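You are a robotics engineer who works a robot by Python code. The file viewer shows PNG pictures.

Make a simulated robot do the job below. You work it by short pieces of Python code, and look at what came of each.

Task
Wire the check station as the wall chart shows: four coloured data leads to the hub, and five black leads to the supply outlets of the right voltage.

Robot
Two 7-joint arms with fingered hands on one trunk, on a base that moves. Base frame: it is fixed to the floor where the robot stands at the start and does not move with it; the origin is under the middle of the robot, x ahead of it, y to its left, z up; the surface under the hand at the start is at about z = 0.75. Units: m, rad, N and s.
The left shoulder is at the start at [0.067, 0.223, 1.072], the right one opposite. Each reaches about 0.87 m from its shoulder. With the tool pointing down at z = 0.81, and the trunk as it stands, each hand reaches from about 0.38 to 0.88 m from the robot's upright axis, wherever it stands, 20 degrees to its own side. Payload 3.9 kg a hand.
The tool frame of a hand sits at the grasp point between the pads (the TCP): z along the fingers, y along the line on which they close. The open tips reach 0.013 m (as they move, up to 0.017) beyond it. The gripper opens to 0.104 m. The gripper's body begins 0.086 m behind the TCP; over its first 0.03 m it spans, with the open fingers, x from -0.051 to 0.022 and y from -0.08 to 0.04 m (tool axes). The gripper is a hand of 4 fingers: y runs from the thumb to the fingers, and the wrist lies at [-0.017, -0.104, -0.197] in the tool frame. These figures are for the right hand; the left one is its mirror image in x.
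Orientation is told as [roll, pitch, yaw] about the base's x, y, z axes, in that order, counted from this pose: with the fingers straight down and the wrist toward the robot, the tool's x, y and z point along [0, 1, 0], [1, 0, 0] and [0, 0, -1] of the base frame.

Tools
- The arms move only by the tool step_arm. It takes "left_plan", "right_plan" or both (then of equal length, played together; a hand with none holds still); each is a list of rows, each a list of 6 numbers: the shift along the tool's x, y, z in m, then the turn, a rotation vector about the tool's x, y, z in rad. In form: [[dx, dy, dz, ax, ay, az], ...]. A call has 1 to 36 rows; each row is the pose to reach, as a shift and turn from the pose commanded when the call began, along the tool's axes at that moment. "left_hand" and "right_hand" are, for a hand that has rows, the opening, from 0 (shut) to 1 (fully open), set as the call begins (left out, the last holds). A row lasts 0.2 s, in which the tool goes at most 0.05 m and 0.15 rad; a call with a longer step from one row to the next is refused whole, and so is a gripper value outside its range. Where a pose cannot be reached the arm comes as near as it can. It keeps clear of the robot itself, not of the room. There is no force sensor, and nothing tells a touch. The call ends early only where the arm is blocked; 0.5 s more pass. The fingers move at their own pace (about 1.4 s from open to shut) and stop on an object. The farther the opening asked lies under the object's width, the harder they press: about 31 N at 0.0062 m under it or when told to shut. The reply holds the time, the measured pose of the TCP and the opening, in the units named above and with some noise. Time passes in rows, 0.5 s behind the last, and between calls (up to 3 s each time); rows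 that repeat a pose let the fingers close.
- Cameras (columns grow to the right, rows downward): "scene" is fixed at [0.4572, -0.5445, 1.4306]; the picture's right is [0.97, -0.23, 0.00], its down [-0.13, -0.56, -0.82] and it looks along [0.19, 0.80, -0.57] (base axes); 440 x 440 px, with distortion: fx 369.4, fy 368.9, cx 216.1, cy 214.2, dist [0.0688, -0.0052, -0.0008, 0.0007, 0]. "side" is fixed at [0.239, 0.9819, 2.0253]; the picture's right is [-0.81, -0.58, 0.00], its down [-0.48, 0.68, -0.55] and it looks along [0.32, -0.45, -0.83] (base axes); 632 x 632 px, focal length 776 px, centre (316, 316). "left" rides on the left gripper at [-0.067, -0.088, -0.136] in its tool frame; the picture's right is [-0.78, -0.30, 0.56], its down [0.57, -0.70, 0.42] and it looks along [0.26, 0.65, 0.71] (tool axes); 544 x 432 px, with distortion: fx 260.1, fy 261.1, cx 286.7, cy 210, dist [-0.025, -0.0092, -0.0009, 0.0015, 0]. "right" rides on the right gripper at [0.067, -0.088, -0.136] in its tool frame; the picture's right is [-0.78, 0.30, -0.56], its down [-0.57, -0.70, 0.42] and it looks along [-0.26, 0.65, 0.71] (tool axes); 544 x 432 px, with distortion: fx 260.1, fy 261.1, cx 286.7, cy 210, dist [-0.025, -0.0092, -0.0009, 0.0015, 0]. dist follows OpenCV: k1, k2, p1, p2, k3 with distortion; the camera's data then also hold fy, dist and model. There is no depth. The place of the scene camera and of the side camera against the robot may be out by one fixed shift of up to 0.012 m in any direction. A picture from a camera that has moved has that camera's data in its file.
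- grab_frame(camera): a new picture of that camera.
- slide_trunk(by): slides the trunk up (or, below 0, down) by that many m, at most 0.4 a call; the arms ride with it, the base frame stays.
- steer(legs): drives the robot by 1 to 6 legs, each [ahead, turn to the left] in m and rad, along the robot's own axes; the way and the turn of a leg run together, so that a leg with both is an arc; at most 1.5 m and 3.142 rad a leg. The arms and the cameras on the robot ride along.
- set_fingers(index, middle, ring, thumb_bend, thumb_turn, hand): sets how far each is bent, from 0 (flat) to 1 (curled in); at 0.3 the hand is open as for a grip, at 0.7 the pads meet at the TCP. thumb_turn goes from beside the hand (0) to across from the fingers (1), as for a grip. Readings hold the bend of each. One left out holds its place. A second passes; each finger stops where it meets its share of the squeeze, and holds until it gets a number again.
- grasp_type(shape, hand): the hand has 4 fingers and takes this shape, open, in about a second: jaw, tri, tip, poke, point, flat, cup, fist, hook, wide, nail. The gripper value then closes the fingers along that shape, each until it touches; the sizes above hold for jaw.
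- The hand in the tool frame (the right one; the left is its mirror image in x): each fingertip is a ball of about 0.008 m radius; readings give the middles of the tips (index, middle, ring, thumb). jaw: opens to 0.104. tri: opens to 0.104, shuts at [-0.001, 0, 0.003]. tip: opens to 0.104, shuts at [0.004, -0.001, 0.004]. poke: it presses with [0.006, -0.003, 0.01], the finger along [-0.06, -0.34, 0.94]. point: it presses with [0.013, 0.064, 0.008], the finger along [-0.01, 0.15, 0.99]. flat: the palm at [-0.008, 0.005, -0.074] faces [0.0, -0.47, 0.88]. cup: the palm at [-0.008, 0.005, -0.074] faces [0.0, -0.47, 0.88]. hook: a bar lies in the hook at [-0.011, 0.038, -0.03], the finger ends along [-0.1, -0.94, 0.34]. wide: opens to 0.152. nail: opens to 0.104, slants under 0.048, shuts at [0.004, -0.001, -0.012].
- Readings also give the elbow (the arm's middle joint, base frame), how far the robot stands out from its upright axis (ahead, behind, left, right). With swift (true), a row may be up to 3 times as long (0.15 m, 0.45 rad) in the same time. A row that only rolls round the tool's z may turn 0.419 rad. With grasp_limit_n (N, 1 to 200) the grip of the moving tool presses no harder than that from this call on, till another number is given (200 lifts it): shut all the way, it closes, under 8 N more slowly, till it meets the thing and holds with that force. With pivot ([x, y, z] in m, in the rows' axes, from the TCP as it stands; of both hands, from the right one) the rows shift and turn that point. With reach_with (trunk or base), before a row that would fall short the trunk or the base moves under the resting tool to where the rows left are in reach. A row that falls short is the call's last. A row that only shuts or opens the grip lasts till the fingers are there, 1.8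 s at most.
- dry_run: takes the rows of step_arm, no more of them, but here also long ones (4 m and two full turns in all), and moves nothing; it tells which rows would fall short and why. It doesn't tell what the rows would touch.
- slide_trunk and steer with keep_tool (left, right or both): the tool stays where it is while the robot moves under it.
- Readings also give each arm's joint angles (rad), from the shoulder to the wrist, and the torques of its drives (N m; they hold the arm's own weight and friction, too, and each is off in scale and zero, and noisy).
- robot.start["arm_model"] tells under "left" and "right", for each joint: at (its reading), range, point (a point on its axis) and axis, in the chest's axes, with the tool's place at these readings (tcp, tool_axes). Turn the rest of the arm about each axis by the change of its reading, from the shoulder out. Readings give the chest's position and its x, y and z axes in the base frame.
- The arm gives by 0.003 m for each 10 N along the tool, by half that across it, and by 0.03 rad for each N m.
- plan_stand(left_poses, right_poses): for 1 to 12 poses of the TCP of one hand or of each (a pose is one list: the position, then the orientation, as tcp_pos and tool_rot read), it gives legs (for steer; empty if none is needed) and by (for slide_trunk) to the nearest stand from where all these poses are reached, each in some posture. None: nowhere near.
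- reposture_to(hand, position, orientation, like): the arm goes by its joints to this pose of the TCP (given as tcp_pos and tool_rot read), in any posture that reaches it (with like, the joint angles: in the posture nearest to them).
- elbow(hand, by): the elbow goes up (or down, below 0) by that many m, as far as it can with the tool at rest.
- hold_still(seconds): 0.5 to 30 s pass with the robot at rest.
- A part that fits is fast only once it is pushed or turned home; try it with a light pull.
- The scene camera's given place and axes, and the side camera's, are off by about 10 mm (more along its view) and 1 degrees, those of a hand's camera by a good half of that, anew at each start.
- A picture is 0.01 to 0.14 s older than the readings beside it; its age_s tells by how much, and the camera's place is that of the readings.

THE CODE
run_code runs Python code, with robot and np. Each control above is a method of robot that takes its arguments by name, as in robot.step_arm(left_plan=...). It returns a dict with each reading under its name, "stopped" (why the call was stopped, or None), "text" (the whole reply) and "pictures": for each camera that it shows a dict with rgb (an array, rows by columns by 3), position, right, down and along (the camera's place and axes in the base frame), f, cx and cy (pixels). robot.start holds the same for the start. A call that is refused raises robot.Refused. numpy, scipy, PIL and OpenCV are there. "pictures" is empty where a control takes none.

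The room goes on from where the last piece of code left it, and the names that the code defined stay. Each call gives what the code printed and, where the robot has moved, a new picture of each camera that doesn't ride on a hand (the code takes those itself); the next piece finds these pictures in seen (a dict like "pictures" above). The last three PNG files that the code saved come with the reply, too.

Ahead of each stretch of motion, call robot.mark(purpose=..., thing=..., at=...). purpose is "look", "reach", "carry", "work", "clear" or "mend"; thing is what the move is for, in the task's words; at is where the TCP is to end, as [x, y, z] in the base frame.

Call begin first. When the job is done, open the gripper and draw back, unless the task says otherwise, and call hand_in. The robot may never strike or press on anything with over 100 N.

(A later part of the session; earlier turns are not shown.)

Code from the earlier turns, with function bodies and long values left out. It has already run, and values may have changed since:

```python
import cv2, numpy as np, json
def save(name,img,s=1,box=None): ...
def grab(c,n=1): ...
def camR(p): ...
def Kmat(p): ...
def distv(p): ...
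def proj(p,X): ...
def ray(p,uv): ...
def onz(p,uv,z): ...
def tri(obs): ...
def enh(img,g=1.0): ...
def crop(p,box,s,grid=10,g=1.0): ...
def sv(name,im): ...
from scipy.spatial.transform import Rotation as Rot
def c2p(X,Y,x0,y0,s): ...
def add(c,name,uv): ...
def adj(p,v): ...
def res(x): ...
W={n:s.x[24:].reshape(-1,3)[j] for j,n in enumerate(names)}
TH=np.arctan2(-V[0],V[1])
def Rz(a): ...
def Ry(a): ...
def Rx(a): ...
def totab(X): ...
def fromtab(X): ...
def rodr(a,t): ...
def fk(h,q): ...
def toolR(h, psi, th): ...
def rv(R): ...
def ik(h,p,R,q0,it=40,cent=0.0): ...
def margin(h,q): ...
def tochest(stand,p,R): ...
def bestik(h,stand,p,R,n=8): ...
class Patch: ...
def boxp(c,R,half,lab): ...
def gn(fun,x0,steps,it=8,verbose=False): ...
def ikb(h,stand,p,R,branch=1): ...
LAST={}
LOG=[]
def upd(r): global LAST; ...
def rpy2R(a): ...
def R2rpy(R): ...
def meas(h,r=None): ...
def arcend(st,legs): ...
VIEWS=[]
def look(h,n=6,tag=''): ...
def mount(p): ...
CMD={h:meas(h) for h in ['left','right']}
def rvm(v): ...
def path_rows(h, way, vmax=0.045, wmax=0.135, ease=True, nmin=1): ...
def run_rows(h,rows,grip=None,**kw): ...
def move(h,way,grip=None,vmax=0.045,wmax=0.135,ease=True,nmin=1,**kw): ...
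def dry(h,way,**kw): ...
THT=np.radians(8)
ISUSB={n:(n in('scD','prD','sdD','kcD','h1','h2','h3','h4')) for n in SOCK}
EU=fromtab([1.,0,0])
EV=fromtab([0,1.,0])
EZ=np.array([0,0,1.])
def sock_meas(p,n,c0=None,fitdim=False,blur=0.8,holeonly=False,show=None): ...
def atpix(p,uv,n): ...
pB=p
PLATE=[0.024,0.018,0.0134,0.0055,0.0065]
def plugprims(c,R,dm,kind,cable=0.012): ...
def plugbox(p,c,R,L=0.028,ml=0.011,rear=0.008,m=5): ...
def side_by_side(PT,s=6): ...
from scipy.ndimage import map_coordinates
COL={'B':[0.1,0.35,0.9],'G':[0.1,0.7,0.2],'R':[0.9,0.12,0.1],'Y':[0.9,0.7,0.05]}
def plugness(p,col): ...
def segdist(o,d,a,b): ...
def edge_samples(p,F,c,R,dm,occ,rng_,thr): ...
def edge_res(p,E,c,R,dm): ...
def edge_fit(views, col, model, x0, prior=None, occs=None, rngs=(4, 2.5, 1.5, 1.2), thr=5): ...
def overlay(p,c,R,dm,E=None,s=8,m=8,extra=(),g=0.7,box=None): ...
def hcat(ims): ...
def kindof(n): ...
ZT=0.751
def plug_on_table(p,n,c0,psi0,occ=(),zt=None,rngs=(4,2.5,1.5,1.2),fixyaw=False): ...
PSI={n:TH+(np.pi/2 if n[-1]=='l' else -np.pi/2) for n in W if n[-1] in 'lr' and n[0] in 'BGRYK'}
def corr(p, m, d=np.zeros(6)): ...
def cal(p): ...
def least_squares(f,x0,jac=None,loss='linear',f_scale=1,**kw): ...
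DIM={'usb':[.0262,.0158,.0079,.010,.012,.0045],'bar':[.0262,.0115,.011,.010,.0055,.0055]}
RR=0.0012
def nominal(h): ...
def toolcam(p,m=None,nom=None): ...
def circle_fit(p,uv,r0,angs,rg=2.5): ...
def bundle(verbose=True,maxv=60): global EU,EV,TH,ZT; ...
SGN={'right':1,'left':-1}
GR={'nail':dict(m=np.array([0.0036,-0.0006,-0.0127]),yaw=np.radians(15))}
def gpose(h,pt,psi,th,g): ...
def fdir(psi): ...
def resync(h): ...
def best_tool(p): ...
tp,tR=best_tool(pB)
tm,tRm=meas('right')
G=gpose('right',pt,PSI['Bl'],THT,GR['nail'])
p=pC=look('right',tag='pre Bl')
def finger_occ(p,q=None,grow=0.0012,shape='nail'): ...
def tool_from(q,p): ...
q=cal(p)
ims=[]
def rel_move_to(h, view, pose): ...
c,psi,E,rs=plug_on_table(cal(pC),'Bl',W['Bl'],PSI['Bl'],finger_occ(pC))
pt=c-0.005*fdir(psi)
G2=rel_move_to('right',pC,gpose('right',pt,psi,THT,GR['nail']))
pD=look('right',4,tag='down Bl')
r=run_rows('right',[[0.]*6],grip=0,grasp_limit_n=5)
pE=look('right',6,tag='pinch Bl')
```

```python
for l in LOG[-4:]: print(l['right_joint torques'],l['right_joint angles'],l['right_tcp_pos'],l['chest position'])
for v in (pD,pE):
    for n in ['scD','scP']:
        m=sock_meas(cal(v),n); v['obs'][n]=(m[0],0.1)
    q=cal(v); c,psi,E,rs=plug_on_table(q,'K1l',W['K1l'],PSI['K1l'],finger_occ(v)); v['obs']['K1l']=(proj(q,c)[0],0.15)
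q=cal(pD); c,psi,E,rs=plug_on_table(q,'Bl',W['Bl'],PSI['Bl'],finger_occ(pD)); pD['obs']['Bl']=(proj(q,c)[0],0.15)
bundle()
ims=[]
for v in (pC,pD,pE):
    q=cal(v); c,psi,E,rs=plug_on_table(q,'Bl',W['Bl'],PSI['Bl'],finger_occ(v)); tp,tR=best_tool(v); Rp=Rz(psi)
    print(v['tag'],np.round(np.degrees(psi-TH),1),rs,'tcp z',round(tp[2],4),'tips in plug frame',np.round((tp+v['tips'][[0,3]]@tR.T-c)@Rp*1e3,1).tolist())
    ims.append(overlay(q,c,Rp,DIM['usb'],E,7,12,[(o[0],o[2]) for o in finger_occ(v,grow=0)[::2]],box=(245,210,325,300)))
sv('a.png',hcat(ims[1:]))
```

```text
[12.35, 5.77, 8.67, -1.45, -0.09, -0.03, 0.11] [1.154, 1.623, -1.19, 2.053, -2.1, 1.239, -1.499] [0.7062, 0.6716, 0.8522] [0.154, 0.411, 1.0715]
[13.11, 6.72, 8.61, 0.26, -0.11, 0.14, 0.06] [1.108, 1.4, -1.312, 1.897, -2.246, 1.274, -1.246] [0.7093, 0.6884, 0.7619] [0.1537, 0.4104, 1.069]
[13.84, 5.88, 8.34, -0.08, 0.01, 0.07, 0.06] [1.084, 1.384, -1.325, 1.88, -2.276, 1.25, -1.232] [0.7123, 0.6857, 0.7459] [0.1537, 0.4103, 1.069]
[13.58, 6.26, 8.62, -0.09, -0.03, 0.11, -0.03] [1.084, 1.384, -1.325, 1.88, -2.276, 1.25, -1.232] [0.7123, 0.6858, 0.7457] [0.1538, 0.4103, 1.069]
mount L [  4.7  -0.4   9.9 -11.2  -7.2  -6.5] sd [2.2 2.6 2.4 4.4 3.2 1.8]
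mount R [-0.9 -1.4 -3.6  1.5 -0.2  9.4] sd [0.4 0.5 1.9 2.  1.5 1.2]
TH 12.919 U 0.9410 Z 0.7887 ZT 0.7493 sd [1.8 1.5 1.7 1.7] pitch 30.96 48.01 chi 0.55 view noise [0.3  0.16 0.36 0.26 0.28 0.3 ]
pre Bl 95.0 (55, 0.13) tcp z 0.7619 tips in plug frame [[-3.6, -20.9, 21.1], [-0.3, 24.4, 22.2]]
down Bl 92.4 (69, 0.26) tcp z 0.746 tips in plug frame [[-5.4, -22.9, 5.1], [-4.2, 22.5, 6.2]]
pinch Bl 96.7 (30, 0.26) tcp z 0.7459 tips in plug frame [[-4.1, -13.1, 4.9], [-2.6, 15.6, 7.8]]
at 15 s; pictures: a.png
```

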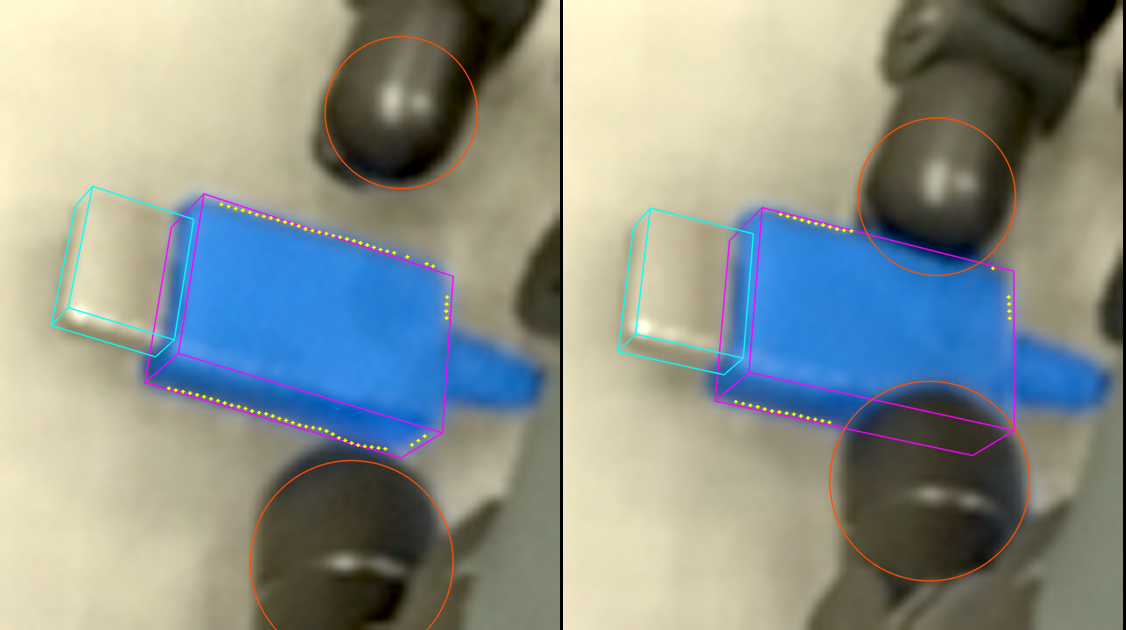

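```python
del pD['obs']['Bl']
def rot_about(pose,pt,w):
    R=rvm(w); return pt+R@(pose[0]-pt),R@pose[1]
p0,Ra=CMD['right']; mid=p0+Ra@GR['nail']['m']; f=fdir(PSI['Bl'])
G3=rot_about(CMD['right'],mid,-f*np.radians(3))
print('thumb dz',(G3[0]+G3[1]@[0,-0.017,-0.014])[2]-(p0+Ra@[0,-0.017,-0.014])[2])
G3=(G3[0]+[0,0,-0.0025]+Ra@[0,-0.001,0],G3[1])
robot.mark(purpose='mend',thing='left plug of the blue data lead',at=[float(v) for v in G3[0]])
r=move('right',[G3],grip=0.215,nmin=2)
print(r['right_fingertips'],r['right_bend'],r['right_joint torques'],r['right_joint angles'])
pF=look('right',4,tag='down2 Bl'); pF['obs']={}
for n in ['scD','scP']:
    m=sock_meas(cal(pF),n); pF['obs'][n]=(m[0],0.1)
sv('a.png',hcat([crop(v,(240,205,340,305),6,0,0.6) for v in (pF,)]))
```

```text
thumb dz -0.00087992255290259
right rows 2 t 15.9 tab [0.8476 0.5089 0.7452] err mm [0.1 0.2 2.2] rot err [0.007 0.    0.005] w 0.022 margin 0.51 chest z 1.069
[[0.0085, 0.0145, -0.0118], [-0.0114, -0.0032, -0.0512], [-0.0296, -0.0075, -0.0606], [-0.0007, -0.0209, -0.0145]] [0.73, 0.96, 0.99, 0.5, 1.0] [12.13, 5.7, 7.63, 0.09, 0.19, 0.05, -0.11] [1.079, 1.381, -1.333, 1.913, -2.351, 1.265, -1.183]
at 16 s; pictures: scene, side, a.png
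```

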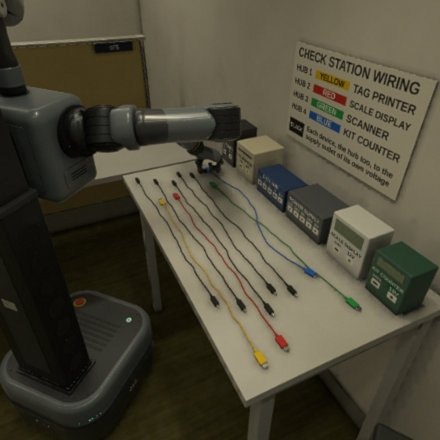

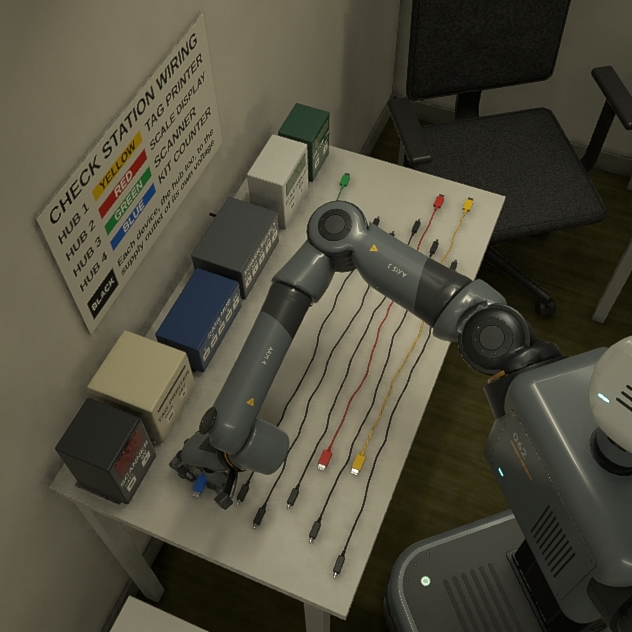

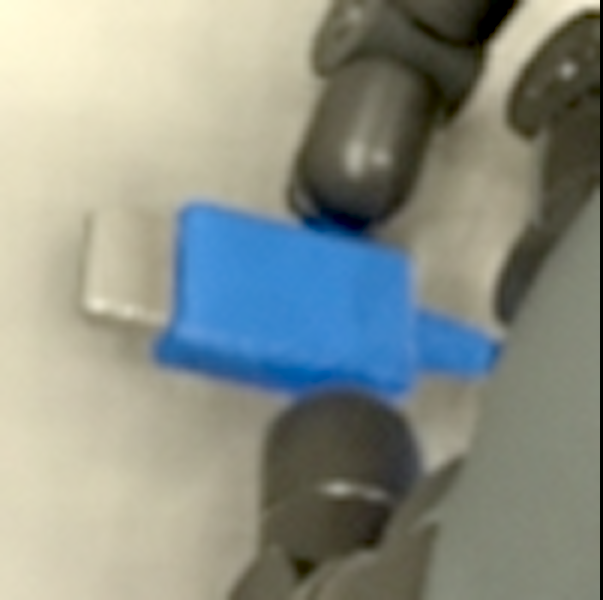

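```python
robot.mark(purpose='carry',thing='left plug of the blue data lead',at=[float(v) for v in W['h4']-0.02*EU])
r=run_rows('right',[[0.]*6],grip=0,grasp_limit_n=5)
print(r['right_fingertips'],r['right_bend'],r['right_joint torques'])
pG=look('right',6,tag='pinch2 Bl'); pG['obs']={}
for n in ['scD','scP']:
    m=sock_meas(cal(pG),n); pG['obs'][n]=(m[0],0.1)
r=move('right',[(CMD['right'][0]+[0,0,0.024],CMD['right'][1])],vmax=0.008,ease=False)
print(r['right_fingertips'],r['right_bend'],r['right_joint torques'])
pH=look('right',6,tag='lift Bl'); pH['obs']={}
for n in ['scD','scP']:
    m=sock_meas(cal(pH),n); pH['obs'][n]=(m[0],0.1)
sv('a.png',hcat([crop(v,(240,205,340,305),6,0,0.6) for v in (pG,pH)]))
```

```text
right rows 1 t 16.6 tab [0.8467 0.5092 0.744 ] err mm [-0.9  0.5  1. ] rot err [0.007 0.001 0.005] w 0.0142 margin 0.52 chest z 1.069
[[0.008, 0.011, -0.0108], [-0.011, -0.0024, -0.0454], [-0.0302, -0.0069, -0.0543], [0.0012, -0.018, -0.0135]] [0.74, 0.93, 0.95, 0.5, 1.0] [11.84, 6.19, 7.22, -0.45, -0.06, 0.14, -0.04]
right rows 4 t 17.7 tab [0.847  0.5084 0.7683] err mm [-0.5 -0.3  1.3] rot err [0.007 0.    0.005] w 0.0113 margin 0.56 chest z 1.069
[[0.008, 0.011, -0.0108], [-0.0106, -0.0034, -0.0538], [-0.0301, -0.0064, -0.0597], [0.0005, -0.0182, -0.0127]] [0.74, 0.98, 0.99, 0.5, 1.0] [13.31, 6.3, 8.69, -0.61, -0.06, 0.16, -0.05]
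at 18 s; pictures: scene, side, a.png
```

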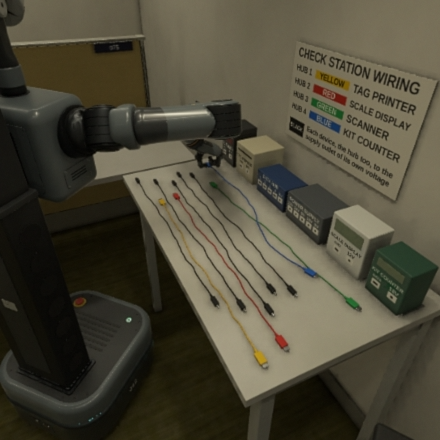

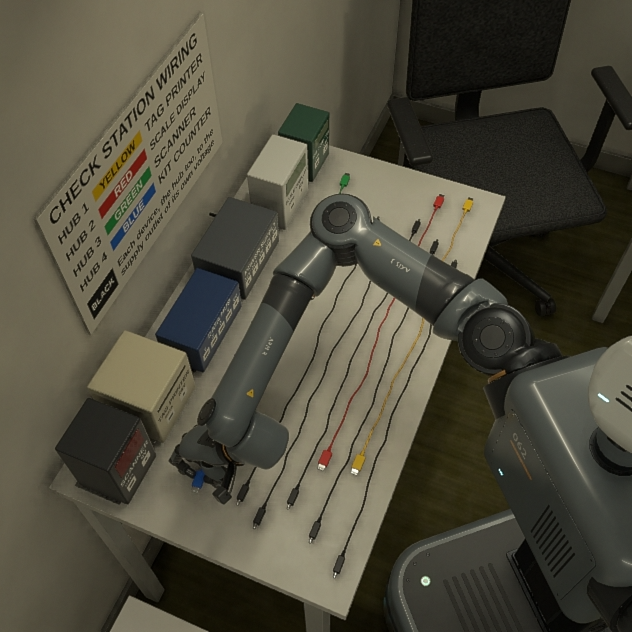

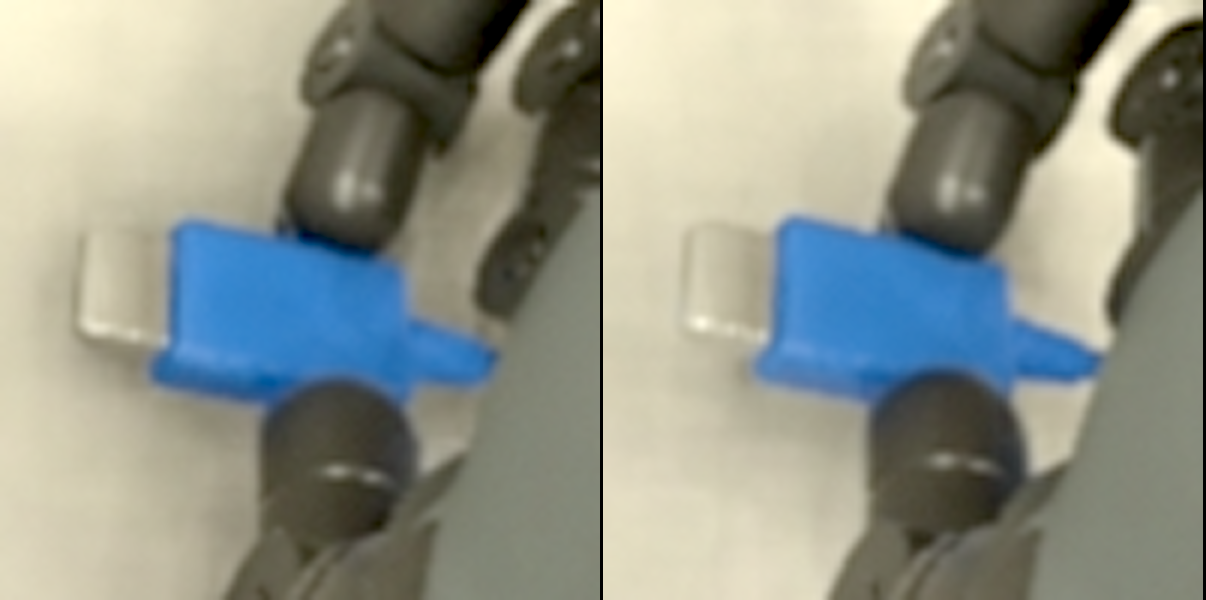

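```python
def plugness(p,col):
    im=p['flt'] if 'flt' in p else p['rgb'].astype(np.float32)
    if col=='K': return -im.mean(2)
    g=im.reshape(-1,3); br=g.sum(1); sel=g[br>np.percentile(br,70)]; B=np.median(sel/np.linalg.norm(sel,axis=1,keepdims=True),0); B/=np.linalg.norm(B)
    c=np.array(COL[col])*B; c=c-(c@B)*B; c/=np.linalg.norm(c)
    return 2*(im@c)
_es=edge_samples
def edge_samples(p,F,c,R,dm,occ,rng_,thr):
    E=_es(p,F,c,R,dm,occ,rng_,thr)
    if E is None or dm[4]<0.008 or (p['position']-c)@R[:,0]<dm[0]/2 or p['f']/((c-p['position'])@p['along'])<900: return E
    # junction of the metal shell and the body's front
    half=np.array(dm[:3])/2-RR; out=[]
    for y in np.linspace(-0.004,0.004,9):
        l=np.array([dm[0]/2-RR,y,dm[5]/2]); X=c+R@l; a=proj(p,[X,X+R[:,1]*0.001,X+R[:,0]*0.001]); e=a[1]-a[0]; n=np.array([e[1],-e[0]])/np.linalg.norm(e)
        if n@(a[2]-a[0])<0: n=-n
        qq=a[0]+n*RR*p['f']/((X-p['position'])@p['along']); ss=np.arange(-rng_,rng_+0.01,0.1); pts=qq+ss[:,None]*n
        g=map_coordinates(F,(pts-0.5*n).T[::-1],order=3,prefilter=False,mode='nearest')-map_coordinates(F,(pts+0.5*n).T[::-1],order=3,prefilter=False,mode='nearest'); m=g.argmax()
        if 0<m<len(ss)-1 and g[m]>thr: out.append((l/half,n,pts[m],g[m]))
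    return E if not out else [np.concatenate([E[k],np.array([o[k] for o in out])]) for k in range(4)]
def tool_occ(p,shape='nail',grow=0.0012):
    T=p['tips']; out=[]
    for k,r_,sy in((0,0.0075,1),(3,0.0085,-1)):
        d=np.array([0,sy*0.9,-0.42]) if shape=='nail' else np.array([0,sy*0.45,-0.9])
        out.append((T[k],T[k]+0.008*d,r_+grow)); out.append((T[k]+0.018*d,T[k]+0.03*d,r_+0.003+grow))
    return out
def to_tool(view,c,R):
    tp,tR=best_tool(view); return tR.T@(c-tp),tR.T@R
def inhand(view,col,c0,R0_,st=(0.002,0.001,0.001),sr=(0.05,0.05,0.03),shape='nail',piv=-0.005):
    tc=toolcam(view); dm=DIM[kindof(col)]; pv=np.array([piv,0,0.003])
    def model(x,i):
        R=R0_@rvm(x[3:]); return c0+R0_@(pv+x[:3])-R@pv,R,dm
    x,Es,rs=edge_fit([tc],col,model,np.zeros(6),prior=lambda x:x/np.r_[st,sr]*2.5,occs=[tool_occ(view,shape)])
    c,R,_=model(x,0)
    print(view['tag'],'shift mm',np.round(x[:3]*1e3,2),'rot deg',np.round(np.degrees(x[3:]),1),rs,'tips',np.round((view['tips'][[0,3]]-c)@R*1e3,1).tolist())
    return c,R,overlay(tc,c,R,dm,Es[0],6,14,[(o[0],o[2]) for o in tool_occ(view,shape,0)[::2]])
for v in (pF,pG,pH):
    q=cal(v); c,psi,E,rs=plug_on_table(q,'K1l',W['K1l'],PSI['K1l'],finger_occ(v)); v['obs']['K1l']=(proj(q,c)[0],0.15)
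bundle()
for v in (pB,pC,pD,pF,pG):
    q=cal(v); dm0=DIM['usb']; c,psi,E,rs=plug_on_table(q,'Bl',W['Bl'],PSI['Bl'],finger_occ(v))
    model=lambda x,i:(c+np.r_[x[1:3],0],Rz(x[0]),list(x[3:6])+dm0[3:])
    x,Es,rs2=edge_fit([q],'B',model,np.r_[psi,0,0,dm0[:3]],prior=lambda x:(x[3:6]-dm0[:3])/0.001,occs=[finger_occ(v)])
    print(v['tag'],np.round(totab(c),4),np.round(np.degrees(psi-TH),1),rs,'| free dims',np.round(np.degrees(x[0]-TH),1),np.round(x[3:]*1e3,1),rs2)
cT,RT=to_tool(pG,c,Rz(psi))
r=move('right',[(CMD['right'][0]+[0,0,0.012],CMD['right'][1])],grip=0,vmax=0.004,ease=False,grasp_limit_n=14)
print(r['right_fingertips'],r['right_bend'])
pI=look('right',6,tag='firm Bl'); pI['obs']={}
sv('a.png',hcat([inhand(v,'B',cT,RT)[2] for v in (pG,pH,pI)]))
```

```text
mount L [  5.   -0.3  10.  -10.9  -7.6  -6.5] sd [2.2 2.6 2.4 4.4 3.2 1.8]
mount R [-1.  -1.4 -3.8  1.6  0.1  9.7] sd [0.4 0.5 1.9 1.9 1.5 1.2]
TH 12.913 U 0.9410 Z 0.7887 ZT 0.7492 sd [1.8 1.4 1.6 1.6] pitch 30.97 47.99 chi 0.55 view noise [0.54 0.48 0.44 0.29 0.34 0.37]
above Bl [0.8475 0.5174 0.7531] 94.3 (55, 0.31) | free dims 94.3 [27.1 15.2  7.7] [(57, 0.06)]
pre Bl [0.8473 0.5173 0.7531] 95.3 (61, 0.16) | free dims 94.9 [27.2 16.   8.2] [(67, 0.06)]
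down Bl [0.8467 0.5173 0.7531] 92.0 (63, 0.25) | free dims 94.0 [27.3 16.6  8.1] [(86, 0.13)]
down2 Bl [0.8454 0.5174 0.7531] 95.6 (49, 0.18) | free dims 97.1 [27.2 16.3  8.4] [(60, 0.08)]
pinch2 Bl [0.8431 0.5175 0.7531] 98.2 (38, 0.21) | free dims 98.6 [27.1 16.1  8.8] [(43, 0.04)]
right rows 4 t 18.9 tab [0.8467 0.5096 0.78  ] err mm [-0.8  0.8  1. ] rot err [ 0.003 -0.001  0.005] w 0.0107 margin 0.56 chest z 1.069
[[0.0081, 0.0096, -0.0124], [-0.0105, -0.0024, -0.0572], [-0.0301, -0.0053, -0.0635], [-0.0002, -0.0187, -0.0126]] [0.74, 1.0, 1.0, 0.5, 1.0]
pinch2 Bl shift mm [1.91 2.35 5.18] rot deg [-0.1  0.6  0.2] [(42, 0.04)] tips [[-7.8, -16.5, -1.0], [-5.6, 13.3, 0.3]]
lift Bl shift mm [1.81 2.08 4.92] rot deg [-0.2  0.4 -0.6] [(42, 0.04)] tips [[-7.5, -16.3, -0.8], [-6.2, 13.9, -0.3]]
firm Bl shift mm [1.05 1.78 3.91] rot deg [-0.2 -0.1  0.1] [(43, 0.07)] tips [[-6.7, -14.5, 1.9], [-5.7, 14.9, 0.5]]
at 19 s; pictures: scene, side, a.png
```

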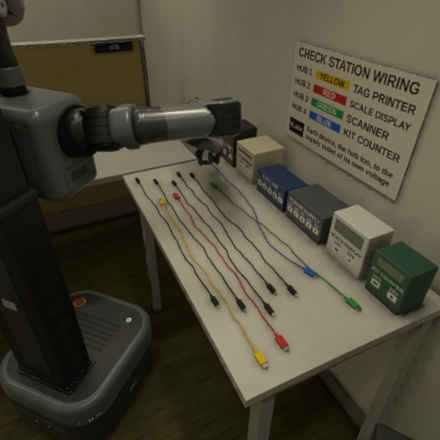

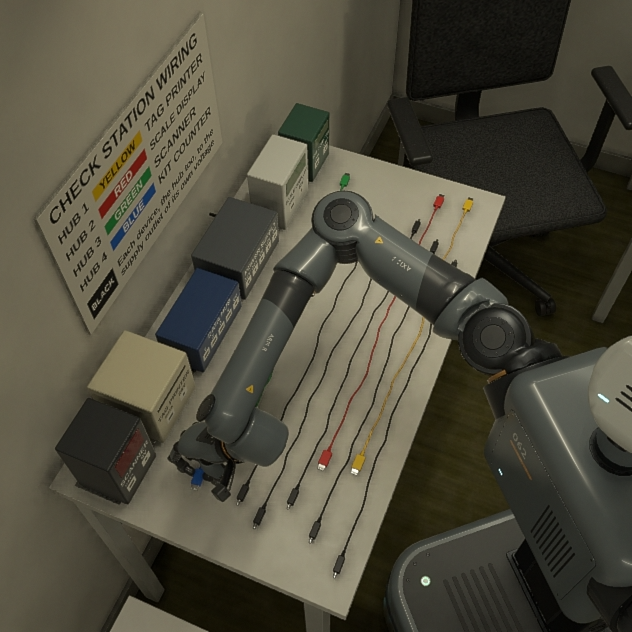

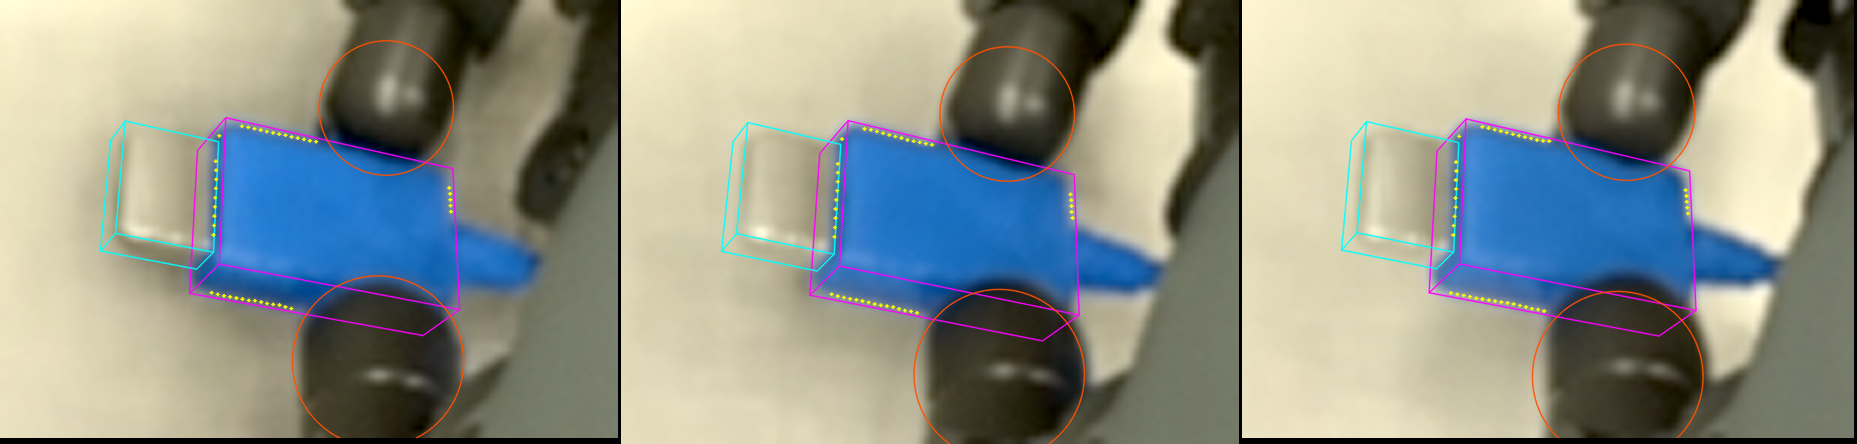

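```python
DIM['usb']=[.0272,.0161,.0084,.0095,.012,.0045]
ZU=0.00395; ZK=0.0055   # centre heights used by the calibration
def plug_on_table(p,n,c0,psi0,occ=(),zt=None,rngs=(4,2.5,1.5,1.2),fixyaw=False,dz=0.):
    dm=DIM[kindof(n)]; z=(ZT if zt is None else zt)+dm[2]/2+dz
    model=lambda x,i:(np.r_[x[1:3],z],Rz(x[0]),[dm[0]+x[3],dm[1]+x[4]]+dm[2:])
    x0=np.r_[psi0,c0[:2],0,0]
    x,Es,rs=edge_fit([p],n[0],model,x0,prior=lambda x:(x-x0)/[0.01 if fixyaw else 0.3,0.01,0.01,0.0003,0.0004],occs=[list(occ)],rngs=rngs)
    return model(x,0)[0],x[0],Es[0],rs[0]+(np.round(x[3:]*1e3,1).tolist(),) if rs[0] else None
DIM['usb'][2]=0.008
def inhand(view,col,c0,R0_,st=(0.002,0.001,0.0003),sr=(0.02,0.05,0.015),shape='nail',piv=-0.005,rngs=(4,2.5,1.5,1.2)):
    tc=toolcam(view); dm=DIM[kindof(col)]; pv=np.array([piv,0,0.003])
    def model(x,i):
        R=R0_@rvm(x[3:6]); return c0+R0_@(pv+x[:3])-R@pv,R,[dm[0]+x[6],dm[1]+x[7]]+dm[2:]
    x,Es,rs=edge_fit([tc],col,model,np.zeros(8),prior=lambda x:x/np.r_[st,sr,0.002,0.002]*2,occs=[tool_occ(view,shape)],rngs=rngs)
    c,R,d2=model(x,0)
    print(view['tag'],'shift mm',np.round(x[:3]*1e3,2),'rot deg',np.round(np.degrees(x[3:6]),1),'dim',np.round(x[6:]*1e3,1),rs,'tips',np.round((view['tips'][[0,3]]-c)@R*1e3,1).tolist())
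    return c,R,overlay(tc,c,R,d2,Es[0],6,14,[(o[0],o[2]) for o in tool_occ(view,shape,0)[::2]])
c,psi,E,rs=plug_on_table(cal(pG),'Bl',W['Bl'],PSI['Bl']+0.06,finger_occ(pG)); print(rs,np.degrees(psi-TH))
cT,RT=to_tool(pG,c,Rz(psi))
for v in (pG,pH,pI): cH,RH,im=inhand(v,'B',cT,RT)
def plug_pose(sock,gap,cH,RH,kind='usb',dv=0,dz=0):
    # tool pose that puts the body's front face `gap` before the socket's face
    c=W[sock]-EU*(gap+DIM[kind][0]/2)+EV*dv+EZ*dz; R=Rz(TH)@RH.T; return c-R@cH,R
def fk_tool(h,l):
    p,R,_,_=fk(h,np.array(l[h+'_joint angles'])); A=np.array(l['chest axes']).T; return np.array(l['chest position'])+A@p,A@R
G=plug_pose('h4',0.095,cH,RH,dz=0.012)
p0,Ra=CMD['right']; w=Rot.from_matrix(Ra.T@G[1]).as_rotvec()
mid=(fromtab([0.825,0.40,0.825]),Ra@rvm(w*0.4))
robot.mark(purpose='carry',thing='left plug of the blue data lead to hub socket 4',at=[float(v) for v in plug_pose('h4',0,cH,RH)[0]])
r=move('right',[mid,G],vmax=0.035)
pJ1=p=look('right',6,tag='pre h4'); p['obs']={}
c2,R2,im=inhand(p,'B',cT,RT)
sv('a.png',crop(p,(0,0,544,432),2,40,0.7)); sv('b.png',im)
```

```text
(44, 0.05, [0.1, 0.4]) 98.56967625213949
pinch2 Bl shift mm [-0.02 -0.02  0.  ] rot deg [-0.1  0.4 -0. ] dim [0.1 0.4] [(44, 0.03)] tips [[-5.4, -13.9, 4.1], [-3.1, 15.9, 5.4]]
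lift Bl shift mm [-0.02 -0.17  0.01] rot deg [-0.1 -0.5 -0.4] dim [0.2 0.3] [(44, 0.05)] tips [[-5.3, -13.7, 4.1], [-3.7, 16.4, 4.5]]
firm Bl shift mm [-0.28 -0.01  0.  ] rot deg [-0.   0.3 -0.1] dim [-0.3  0.3] [(45, 0.05)] tips [[-4.8, -12.5, 5.7], [-3.8, 17.0, 4.3]]
right rows 14 t 22.2 tab [0.8249 0.2035 0.7923] err mm [ 0.2  0.1 -0.5] rot err [ 0.003 -0.001  0.004] w 0.0098 margin 0.33 chest z 1.069
pre h4 shift mm [ 0.42  1.43 -0.01] rot deg [-0.2 -7.9 -0.3] dim [-0.7  1.5] [(33, 0.06)] tips [[-5.2, -14.3, 4.3], [-4.1, 14.7, 3.7]]
at 22 s; pictures: scene, side, a.png, b.png
```

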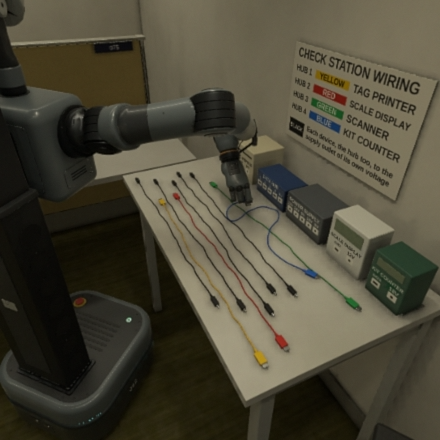

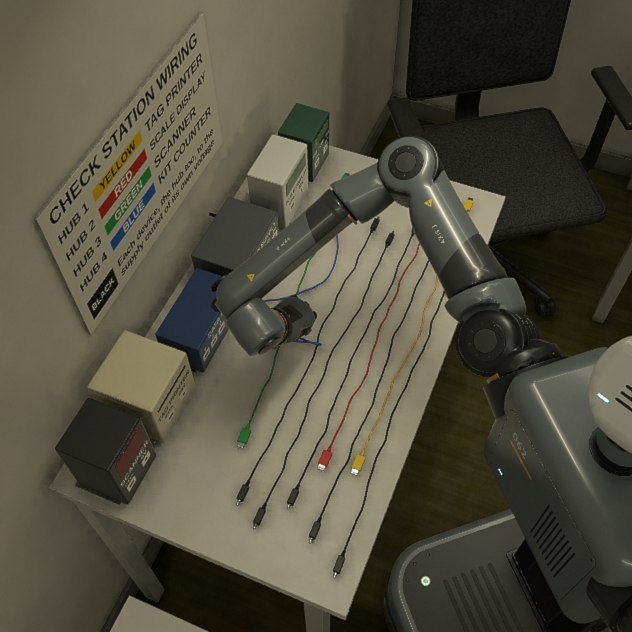

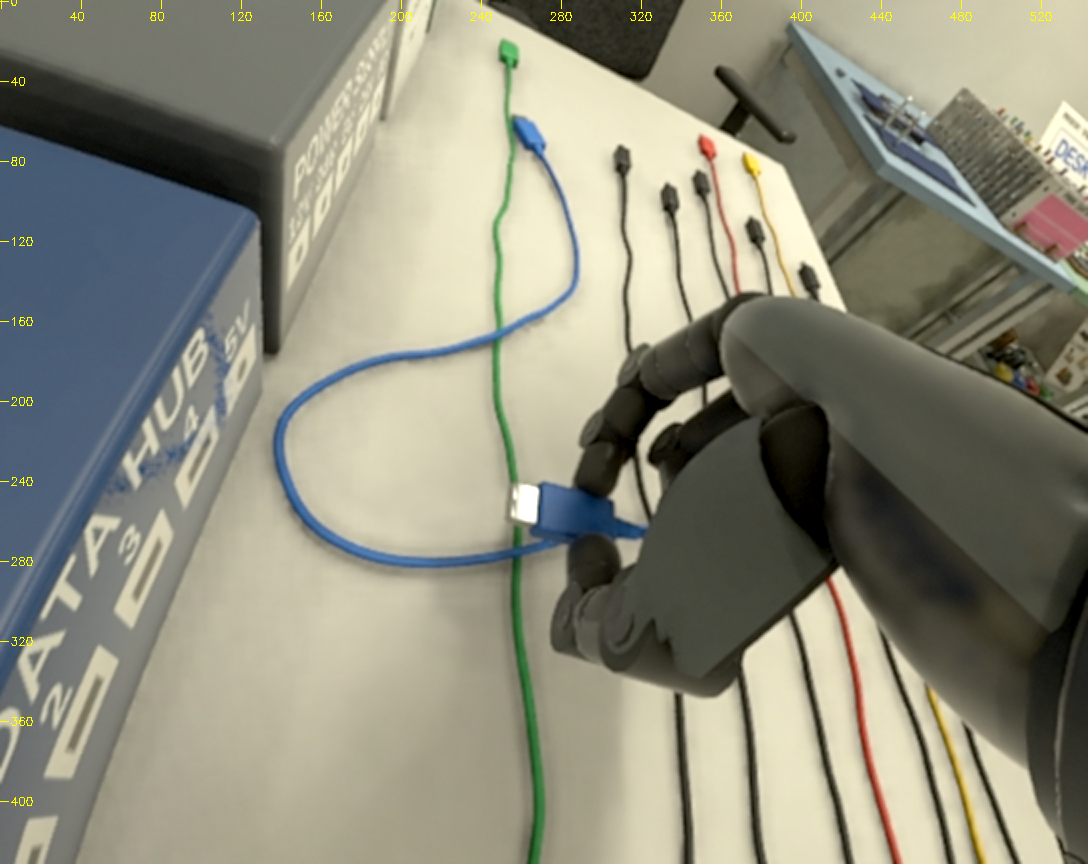

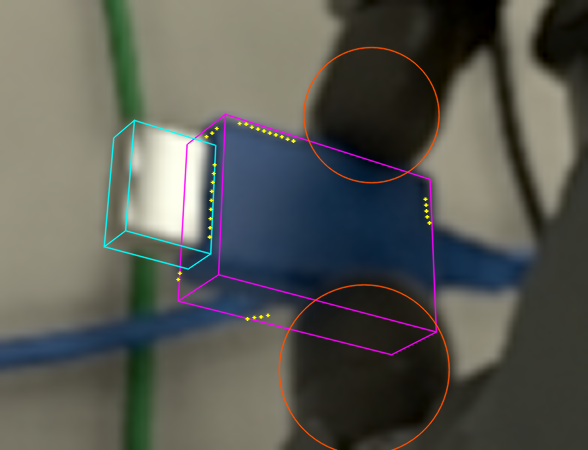

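```python
sv('a.png',hcat([crop(v,(245,225,330,290),8,10,0.6) for v in (pI,pJ1)]))
print(LAST['right_fingertips'],LAST['right_bend'])
sv('b.png',crop(grab('scene',8),(205,165,305,245),9,10,0.7))
```

```text
[[0.0081, 0.0099, -0.0109], [-0.0105, -0.0024, -0.0572], [-0.0301, -0.0038, -0.064], [0.0003, -0.018, -0.012]] [0.74, 1.0, 1.0, 0.5, 1.0]
at 22 s; pictures: a.png, b.png
```

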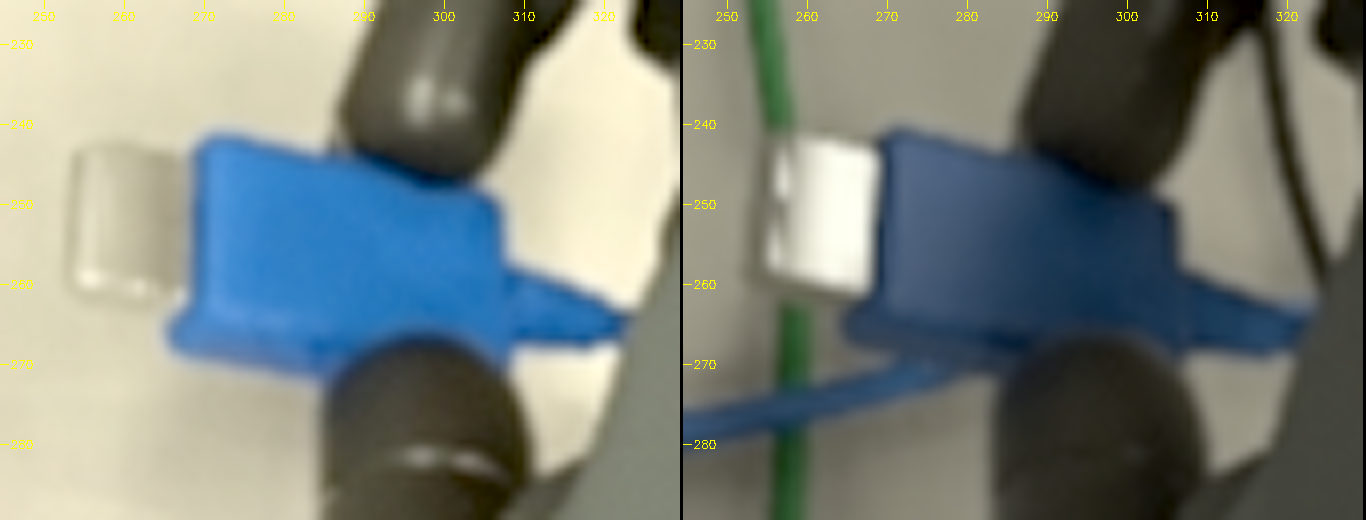

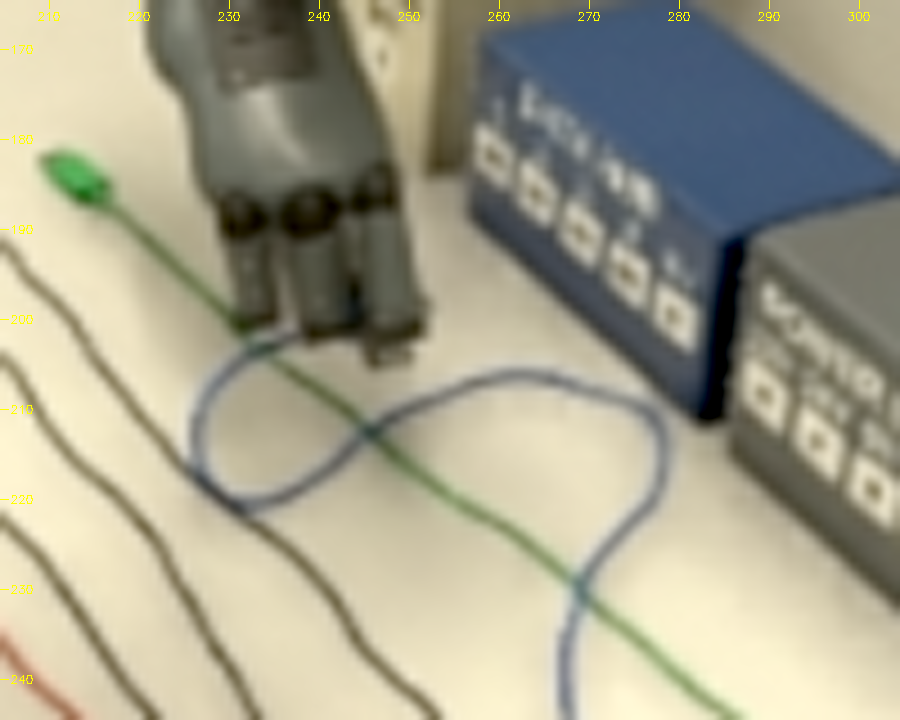

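```python
def inhand(view,col,c0,R0_,st=(0.002,0.001,0.0003),sr=(0.02,0.05,0.015),shape='nail',piv=-0.005,rngs=(1.8,1.3,1.0),dd=(0.0001,0.0003),thr=4):
    tc=toolcam(view); dm=DIM[kindof(col)]; pv=np.array([piv,0,0.003])
    def model(x,i):
        R=R0_@rvm(x[3:6]); return c0+R0_@(pv+x[:3])-R@pv,R,[dm[0]+dd[0]+x[6],dm[1]+dd[1]+x[7]]+dm[2:]
    x,Es,rs=edge_fit([tc],col,model,np.zeros(8),prior=lambda x:x/np.r_[st,sr,0.0006,0.0006]*2,occs=[tool_occ(view,shape)],rngs=rngs,thr=thr)
    c,R,d2=model(x,0); tip=R0_.T@(c+R[:,0]*(dm[0]/2+dm[3])-c0-R0_[:,0]*(dm[0]/2+dm[3]))
    print(view['tag'],'shift mm',np.round(x[:3]*1e3,2),'rot deg',np.round(np.degrees(x[3:6]),1),'dim',np.round(x[6:]*1e3,1),rs,'tip moved',np.round(tip*1e3,2))
    return c,R,overlay(tc,c,R,d2,Es[0],6,14,[(o[0],o[2]) for o in tool_occ(view,shape,0)[::2]])
c2,R2,im=inhand(pJ1,'B',cT,RT)
p=pJ1; q=cal(p); sh=[]
for n in ['h2','h3','h4','hP','p1']:
    m=sock_meas(q,n,show=sh); print(n,np.round(m[0],2),np.round(m[1],2),round(m[2],3)); p['obs'][n]=(m[0],0.15 if n[0]=='h' else 0.25)
for n in ['Gr','Br','K1r','K2r','K3r','K4r','K5r','Rr','Yr']:
    c,psi,E,rs=plug_on_table(q,n,W[n],PSI[n]+(0.3 if n=='Br' else 0)); print(n,np.round(totab(c-W[n])*1e3,1),np.round(np.degrees(psi-TH),1),rs)
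    if n not in('Br',): p['obs'][n]=(proj(q,c)[0],0.4)
bundle()
print(np.round(p['d']*1e3,1))
sv('a.png',hcat([im]+[cv2.resize(enh(np.repeat(np.hstack(s)[...,None],3,2)),None,fx=4,fy=4) for s in sh[:4]]))
for v in VIEWS:
    if v['hand']=='right' and len(v['obs'])>1 and v['id']>1:
        l=[l for l in LOG if np.allclose(l['right_tcp_pos'],v['tool'][0])][0]; v['log']=l
        tp,tR=best_tool(v); fp,fR=fk_tool('right',l)
        print(v['tag'],'cam-read',np.round(totab(tp-v['tool'][0])*1e3,1),'cam-fk',np.round(totab(tp-fp)*1e3,1),np.round(totab(rv(tR@fR.T))*1e3,1))
```

```text
pre h4 shift mm [-0.47  0.58 -0.  ] rot deg [-0.1 -4.  -0.3] dim [-0.   0.6] [(24, 0.09)] tip moved [-0.33  0.45  1.98]
h2 [ 37.79 354.23] [-0.94  1.02] 0.564
h3 [ 70.37 280.96] [-1.64  0.93] 0.566
h4 [ 93.35 232.11] [2.73 1.26] 0.325
hP [120.34 183.83] [-4.26 -4.42] 0.109
p1 [149.04 125.49] [-5.64 -3.84] 0.077
Gr [-0.8  1.2  0. ] -85.8 (17, 0.19, [-0.1, -1.5])
Br [-2.6 -5.   0. ] -63.2 (18, 0.06, [-0.1, -1.6])
K1r [0.6 1.4 0. ] -87.9 (17, 0.08, [-0.0, -1.5])
K2r [1.  1.1 0. ] -88.5 (19, 0.06, [-0.0, -1.4])
K3r [-4.1  3.8  0. ] -84.8 (21, 0.27, [0.1, 9.9])
K4r [2.1 1.4 0. ] -89.1 (17, 0.05, [-0.0, -2.3])
K5r [2.2 0.8 0. ] -88.5 (19, 0.06, [-0.0, -2.2])
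Rr [-0.5  0.3  0. ] -86.9 (15, 0.09, [-0.0, -3.7])
Yr [-0.4 -0.4  0. ] -84.6 (13, 0.06, [0.0, -3.5])
mount L [  5.1   0.2   9.8 -10.2  -7.5  -6. ] sd [2.  2.5 2.  4.4 3.1 1.7]
mount R [-0.6 -1.  -3.9  3.  -1.   9.7] sd [0.3 0.4 0.8 1.2 1.1 1.2]
TH 12.837 U 0.9402 Z 0.7889 ZT 0.7490 sd [1.5 0.7 0.8 0.9] pitch 30.93 47.98 chi 2.28 view noise [0.51 0.55 0.42 0.36 0.38 0.59]
  outliers 13 [('h3', array([-0.3,  1.7])), ('h4', array([ 3.3, -4.8])), ('hP', array([-2.1, -0. ])), ('p1', array([-1.1,  0.1])), ('K3r', array([-1.5, -1.2]))]
[-0.4  0.5 -0.1 -0.5  0.5  1.3]
standA nail cam-read [1.7 0.7 0.9] cam-fk [ 0.  -1.   1.3] [-0.3 -1.2 -1.8]
above Bl cam-read [-0.7 -0.3  0.8] cam-fk [-0.5 -0.9  0.6] [ 0.3  1.1 -0.9]
pre Bl cam-read [ 0.3 -0.3  0. ] cam-fk [-0.1  0.6  0.1] [0.6 0.7 1.7]
down Bl cam-read [-0.4  0.4  0.1] cam-fk [-0.2  0.9  0.4] [-0.1  0.3  0.5]
pinch Bl cam-read [-0.4  0.3  0.2] cam-fk [-0.2  0.9  0.3] [-0.2  0.   0.3]
down2 Bl cam-read [-0.3  0.2 -0.8] cam-fk [-0.4  0.8 -0. ] [-0.1  0.6  0.7]
pinch2 Bl cam-read [-0.3  0.1  1.4] cam-fk [0.3 0.3 0.1] [ 0.4  0.2 -0.7]
lift Bl cam-read [ 0.2  0.8 -0.8] cam-fk [ 0.2 -0.1 -0.5] [-0.7  0.4 -0. ]
pre h4 cam-read [-0.7 -0.3 -0.5] cam-fk [-0.5  0.3 -0.1] [ 0.5 -1.1  3.4]
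at 22 s; pictures: a.png
```

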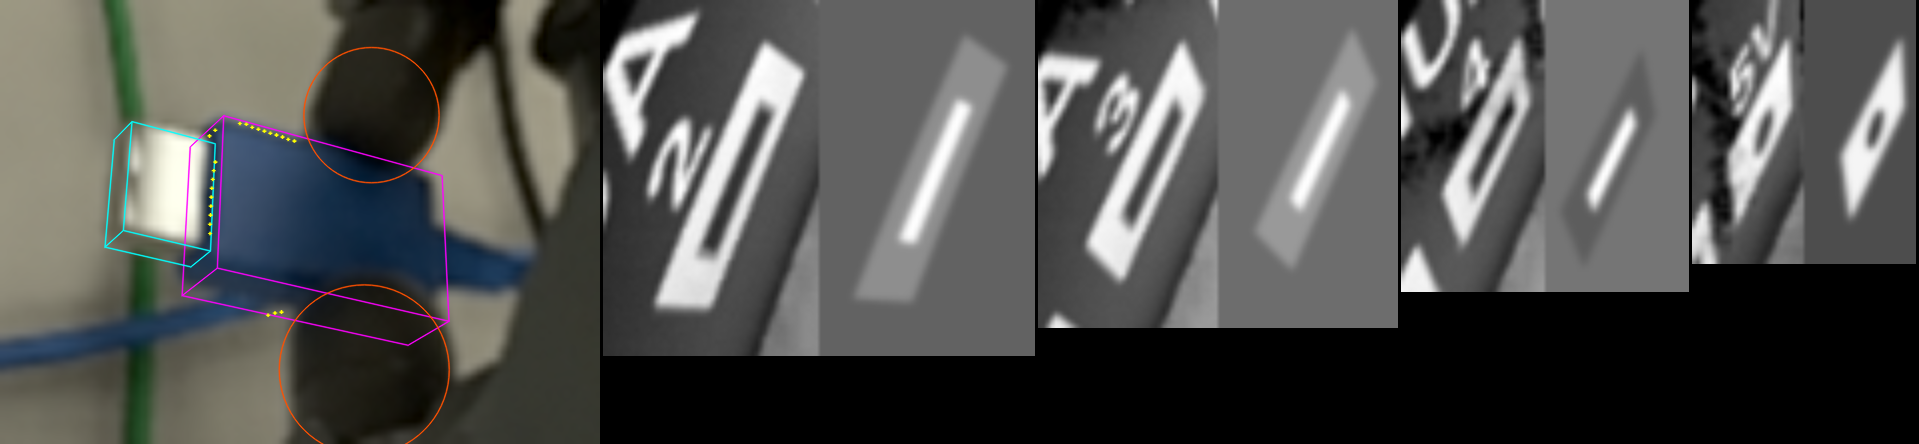

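```python
_sm=sock_meas
def sock_meas(p,n,holeonly=None,show=None,rad=6,blur=0.75):
    if holeonly is None: holeonly=n[:2] in('pr','sd')
    c=W[n]; pw,ph=PLATE[:2]; cor=proj(p,[c+EV*a*(pw/2+0.003)+EZ*b*(ph/2+0.002) for a in(-1,1) for b in(-1,1)])
    x0,y0=np.floor(cor.min(0)).astype(int); x1,y1=np.ceil(cor.max(0)).astype(int)+1; H,Wd=p['rgb'].shape[:2]
    if x0-rad<0 or y0-rad<0 or x1+rad>Wd or y1+rad>H or (c-p['position'])@p['along']<0.03 or (c-p['position'])@EU<0.01: return None
    pt=Patch(p,(x0,y0,x1,y1),3,blur); t=((c-pt.o)@EU)/(pt.d@EU); X=pt.o+pt.d*t[:,None]-c; a=np.abs(X@EV).reshape(pt.h*3,-1); b=np.abs(X@EZ).reshape(pt.h*3,-1)
    ho=((a<PLATE[2]/2)&(b<PLATE[3]/2)) if ISUSB[n] else np.hypot(a,b)<PLATE[4]/2
    T=np.where(ho,0,np.where((a<pw/2)&(b<ph/2),1,0.85 if holeonly else 0.1)); dn=lambda m: cv2.resize(m.astype(np.float32),(pt.w,pt.h),interpolation=cv2.INTER_AREA)
    T=cv2.GaussianBlur(dn(T),(0,0),blur); M=dn((a<pw/2+0.003)&(b<ph/2+0.002))>0.5; I=p['flt'].mean(2); best=(-2,0,0)
    for dy in range(-rad,rad+1):
        for dx in range(-rad,rad+1):
            cc=np.corrcoef(I[y0+dy:y1+dy,x0+dx:x1+dx][M],T[M])[0,1]
            if cc>best[0]: best=(cc,dx,dy)
    p2=dict(p); p2['cx']=p['cx']+best[1]; p2['cy']=p['cy']+best[2]
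    m=_sm(p2,n,blur=blur,holeonly=holeonly,show=show)
    if m is None: return None
    return m[0],m[0]-proj(p,c)[0],m[2],best[0]
def add_socks(v,ns,sig=0.12,show=None,rad=6):
    q=cal(v); out=[]
    for n in ns:
        m=sock_meas(q,n,show=show,rad=rad)
        if m is None: continue
        ok=m[2]<0.13 and m[3]>0.75; out.append('%s%s %s r%.2f c%.2f'%(n,'' if ok else '(x)',np.round(m[1],1),m[2],m[3]))
        if ok: v['obs'][n]=(m[0],sig*max(1,m[2]/0.06))
        else: v['obs'].pop(n,None)
    print(' | '.join(out))
_pl=plugness
def plugness(p,col):
    F=_pl(p,col)
    if col in 'BGR': F=0.6*F-0.8*(p['flt'] if 'flt' in p else p['rgb'].astype(np.float32)).mean(2)
    return F
sh=[]; del pJ1['obs']['K3r']
add_socks(pJ1,['h2','h3','h4','hP','p1'],show=sh)
bundle()
ims=[]
for v in (pG,pH,pI,pJ1): c2,R2,im=inhand(v,'B',cT,RT); ims.append(im)
sv('a.png',hcat([ims[0],ims[3]]+[cv2.resize(enh(np.repeat(np.hstack(s)[...,None],3,2)),None,fx=3,fy=3) for s in sh[1:3]]))
```

```text
h2 [3.7 1.8] r0.11 c0.94 | h3 [2.9 1.6] r0.10 c0.95 | h4 [2.3 1.4] r0.11 c0.93 | hP [ 2.1 -0. ] r0.13 c0.94 | p1 [ 1.1 -0.1] r0.09 c0.95
mount L [  5.1   0.2   8.8 -10.4  -8.7  -7.8] sd [2.  2.5 2.  4.4 3.1 1.7]
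mount R [-1.3 -1.1 -5.4  2.9  1.5  9.5] sd [0.4 0.4 0.8 1.2 1.1 1.2]
TH 13.005 U 0.9404 Z 0.7904 ZT 0.7501 sd [1.5 0.7 0.8 0.8] pitch 30.93 47.87 chi 0.58 view noise [0.48 0.46 0.47 0.26 0.29 0.3 ]
pinch2 Bl shift mm [0.4  0.17 0.  ] rot deg [ 0.   1.3 -0.1] dim [0.2 0.4] [(45, 0.08)] tip moved [ 0.33  0.12 -0.65]
lift Bl shift mm [ 0.33 -0.07  0.01] rot deg [-0.1  0.4 -0.4] dim [0.1 0.3] [(45, 0.07)] tip moved [ 0.31 -0.25 -0.19]
firm Bl shift mm [-0.06  0.05  0.01] rot deg [-0.   1.2  0. ] dim [0.1 0.4] [(46, 0.05)] tip moved [-0.13  0.06 -0.58]
pre h4 shift mm [ 0.56  0.27 -0.01] rot deg [-0.  -1.3 -1.6] dim [0.  0.2] [(35, 0.07)] tip moved [ 0.6  -0.53  0.61]
at 22 s; pictures: a.png
```

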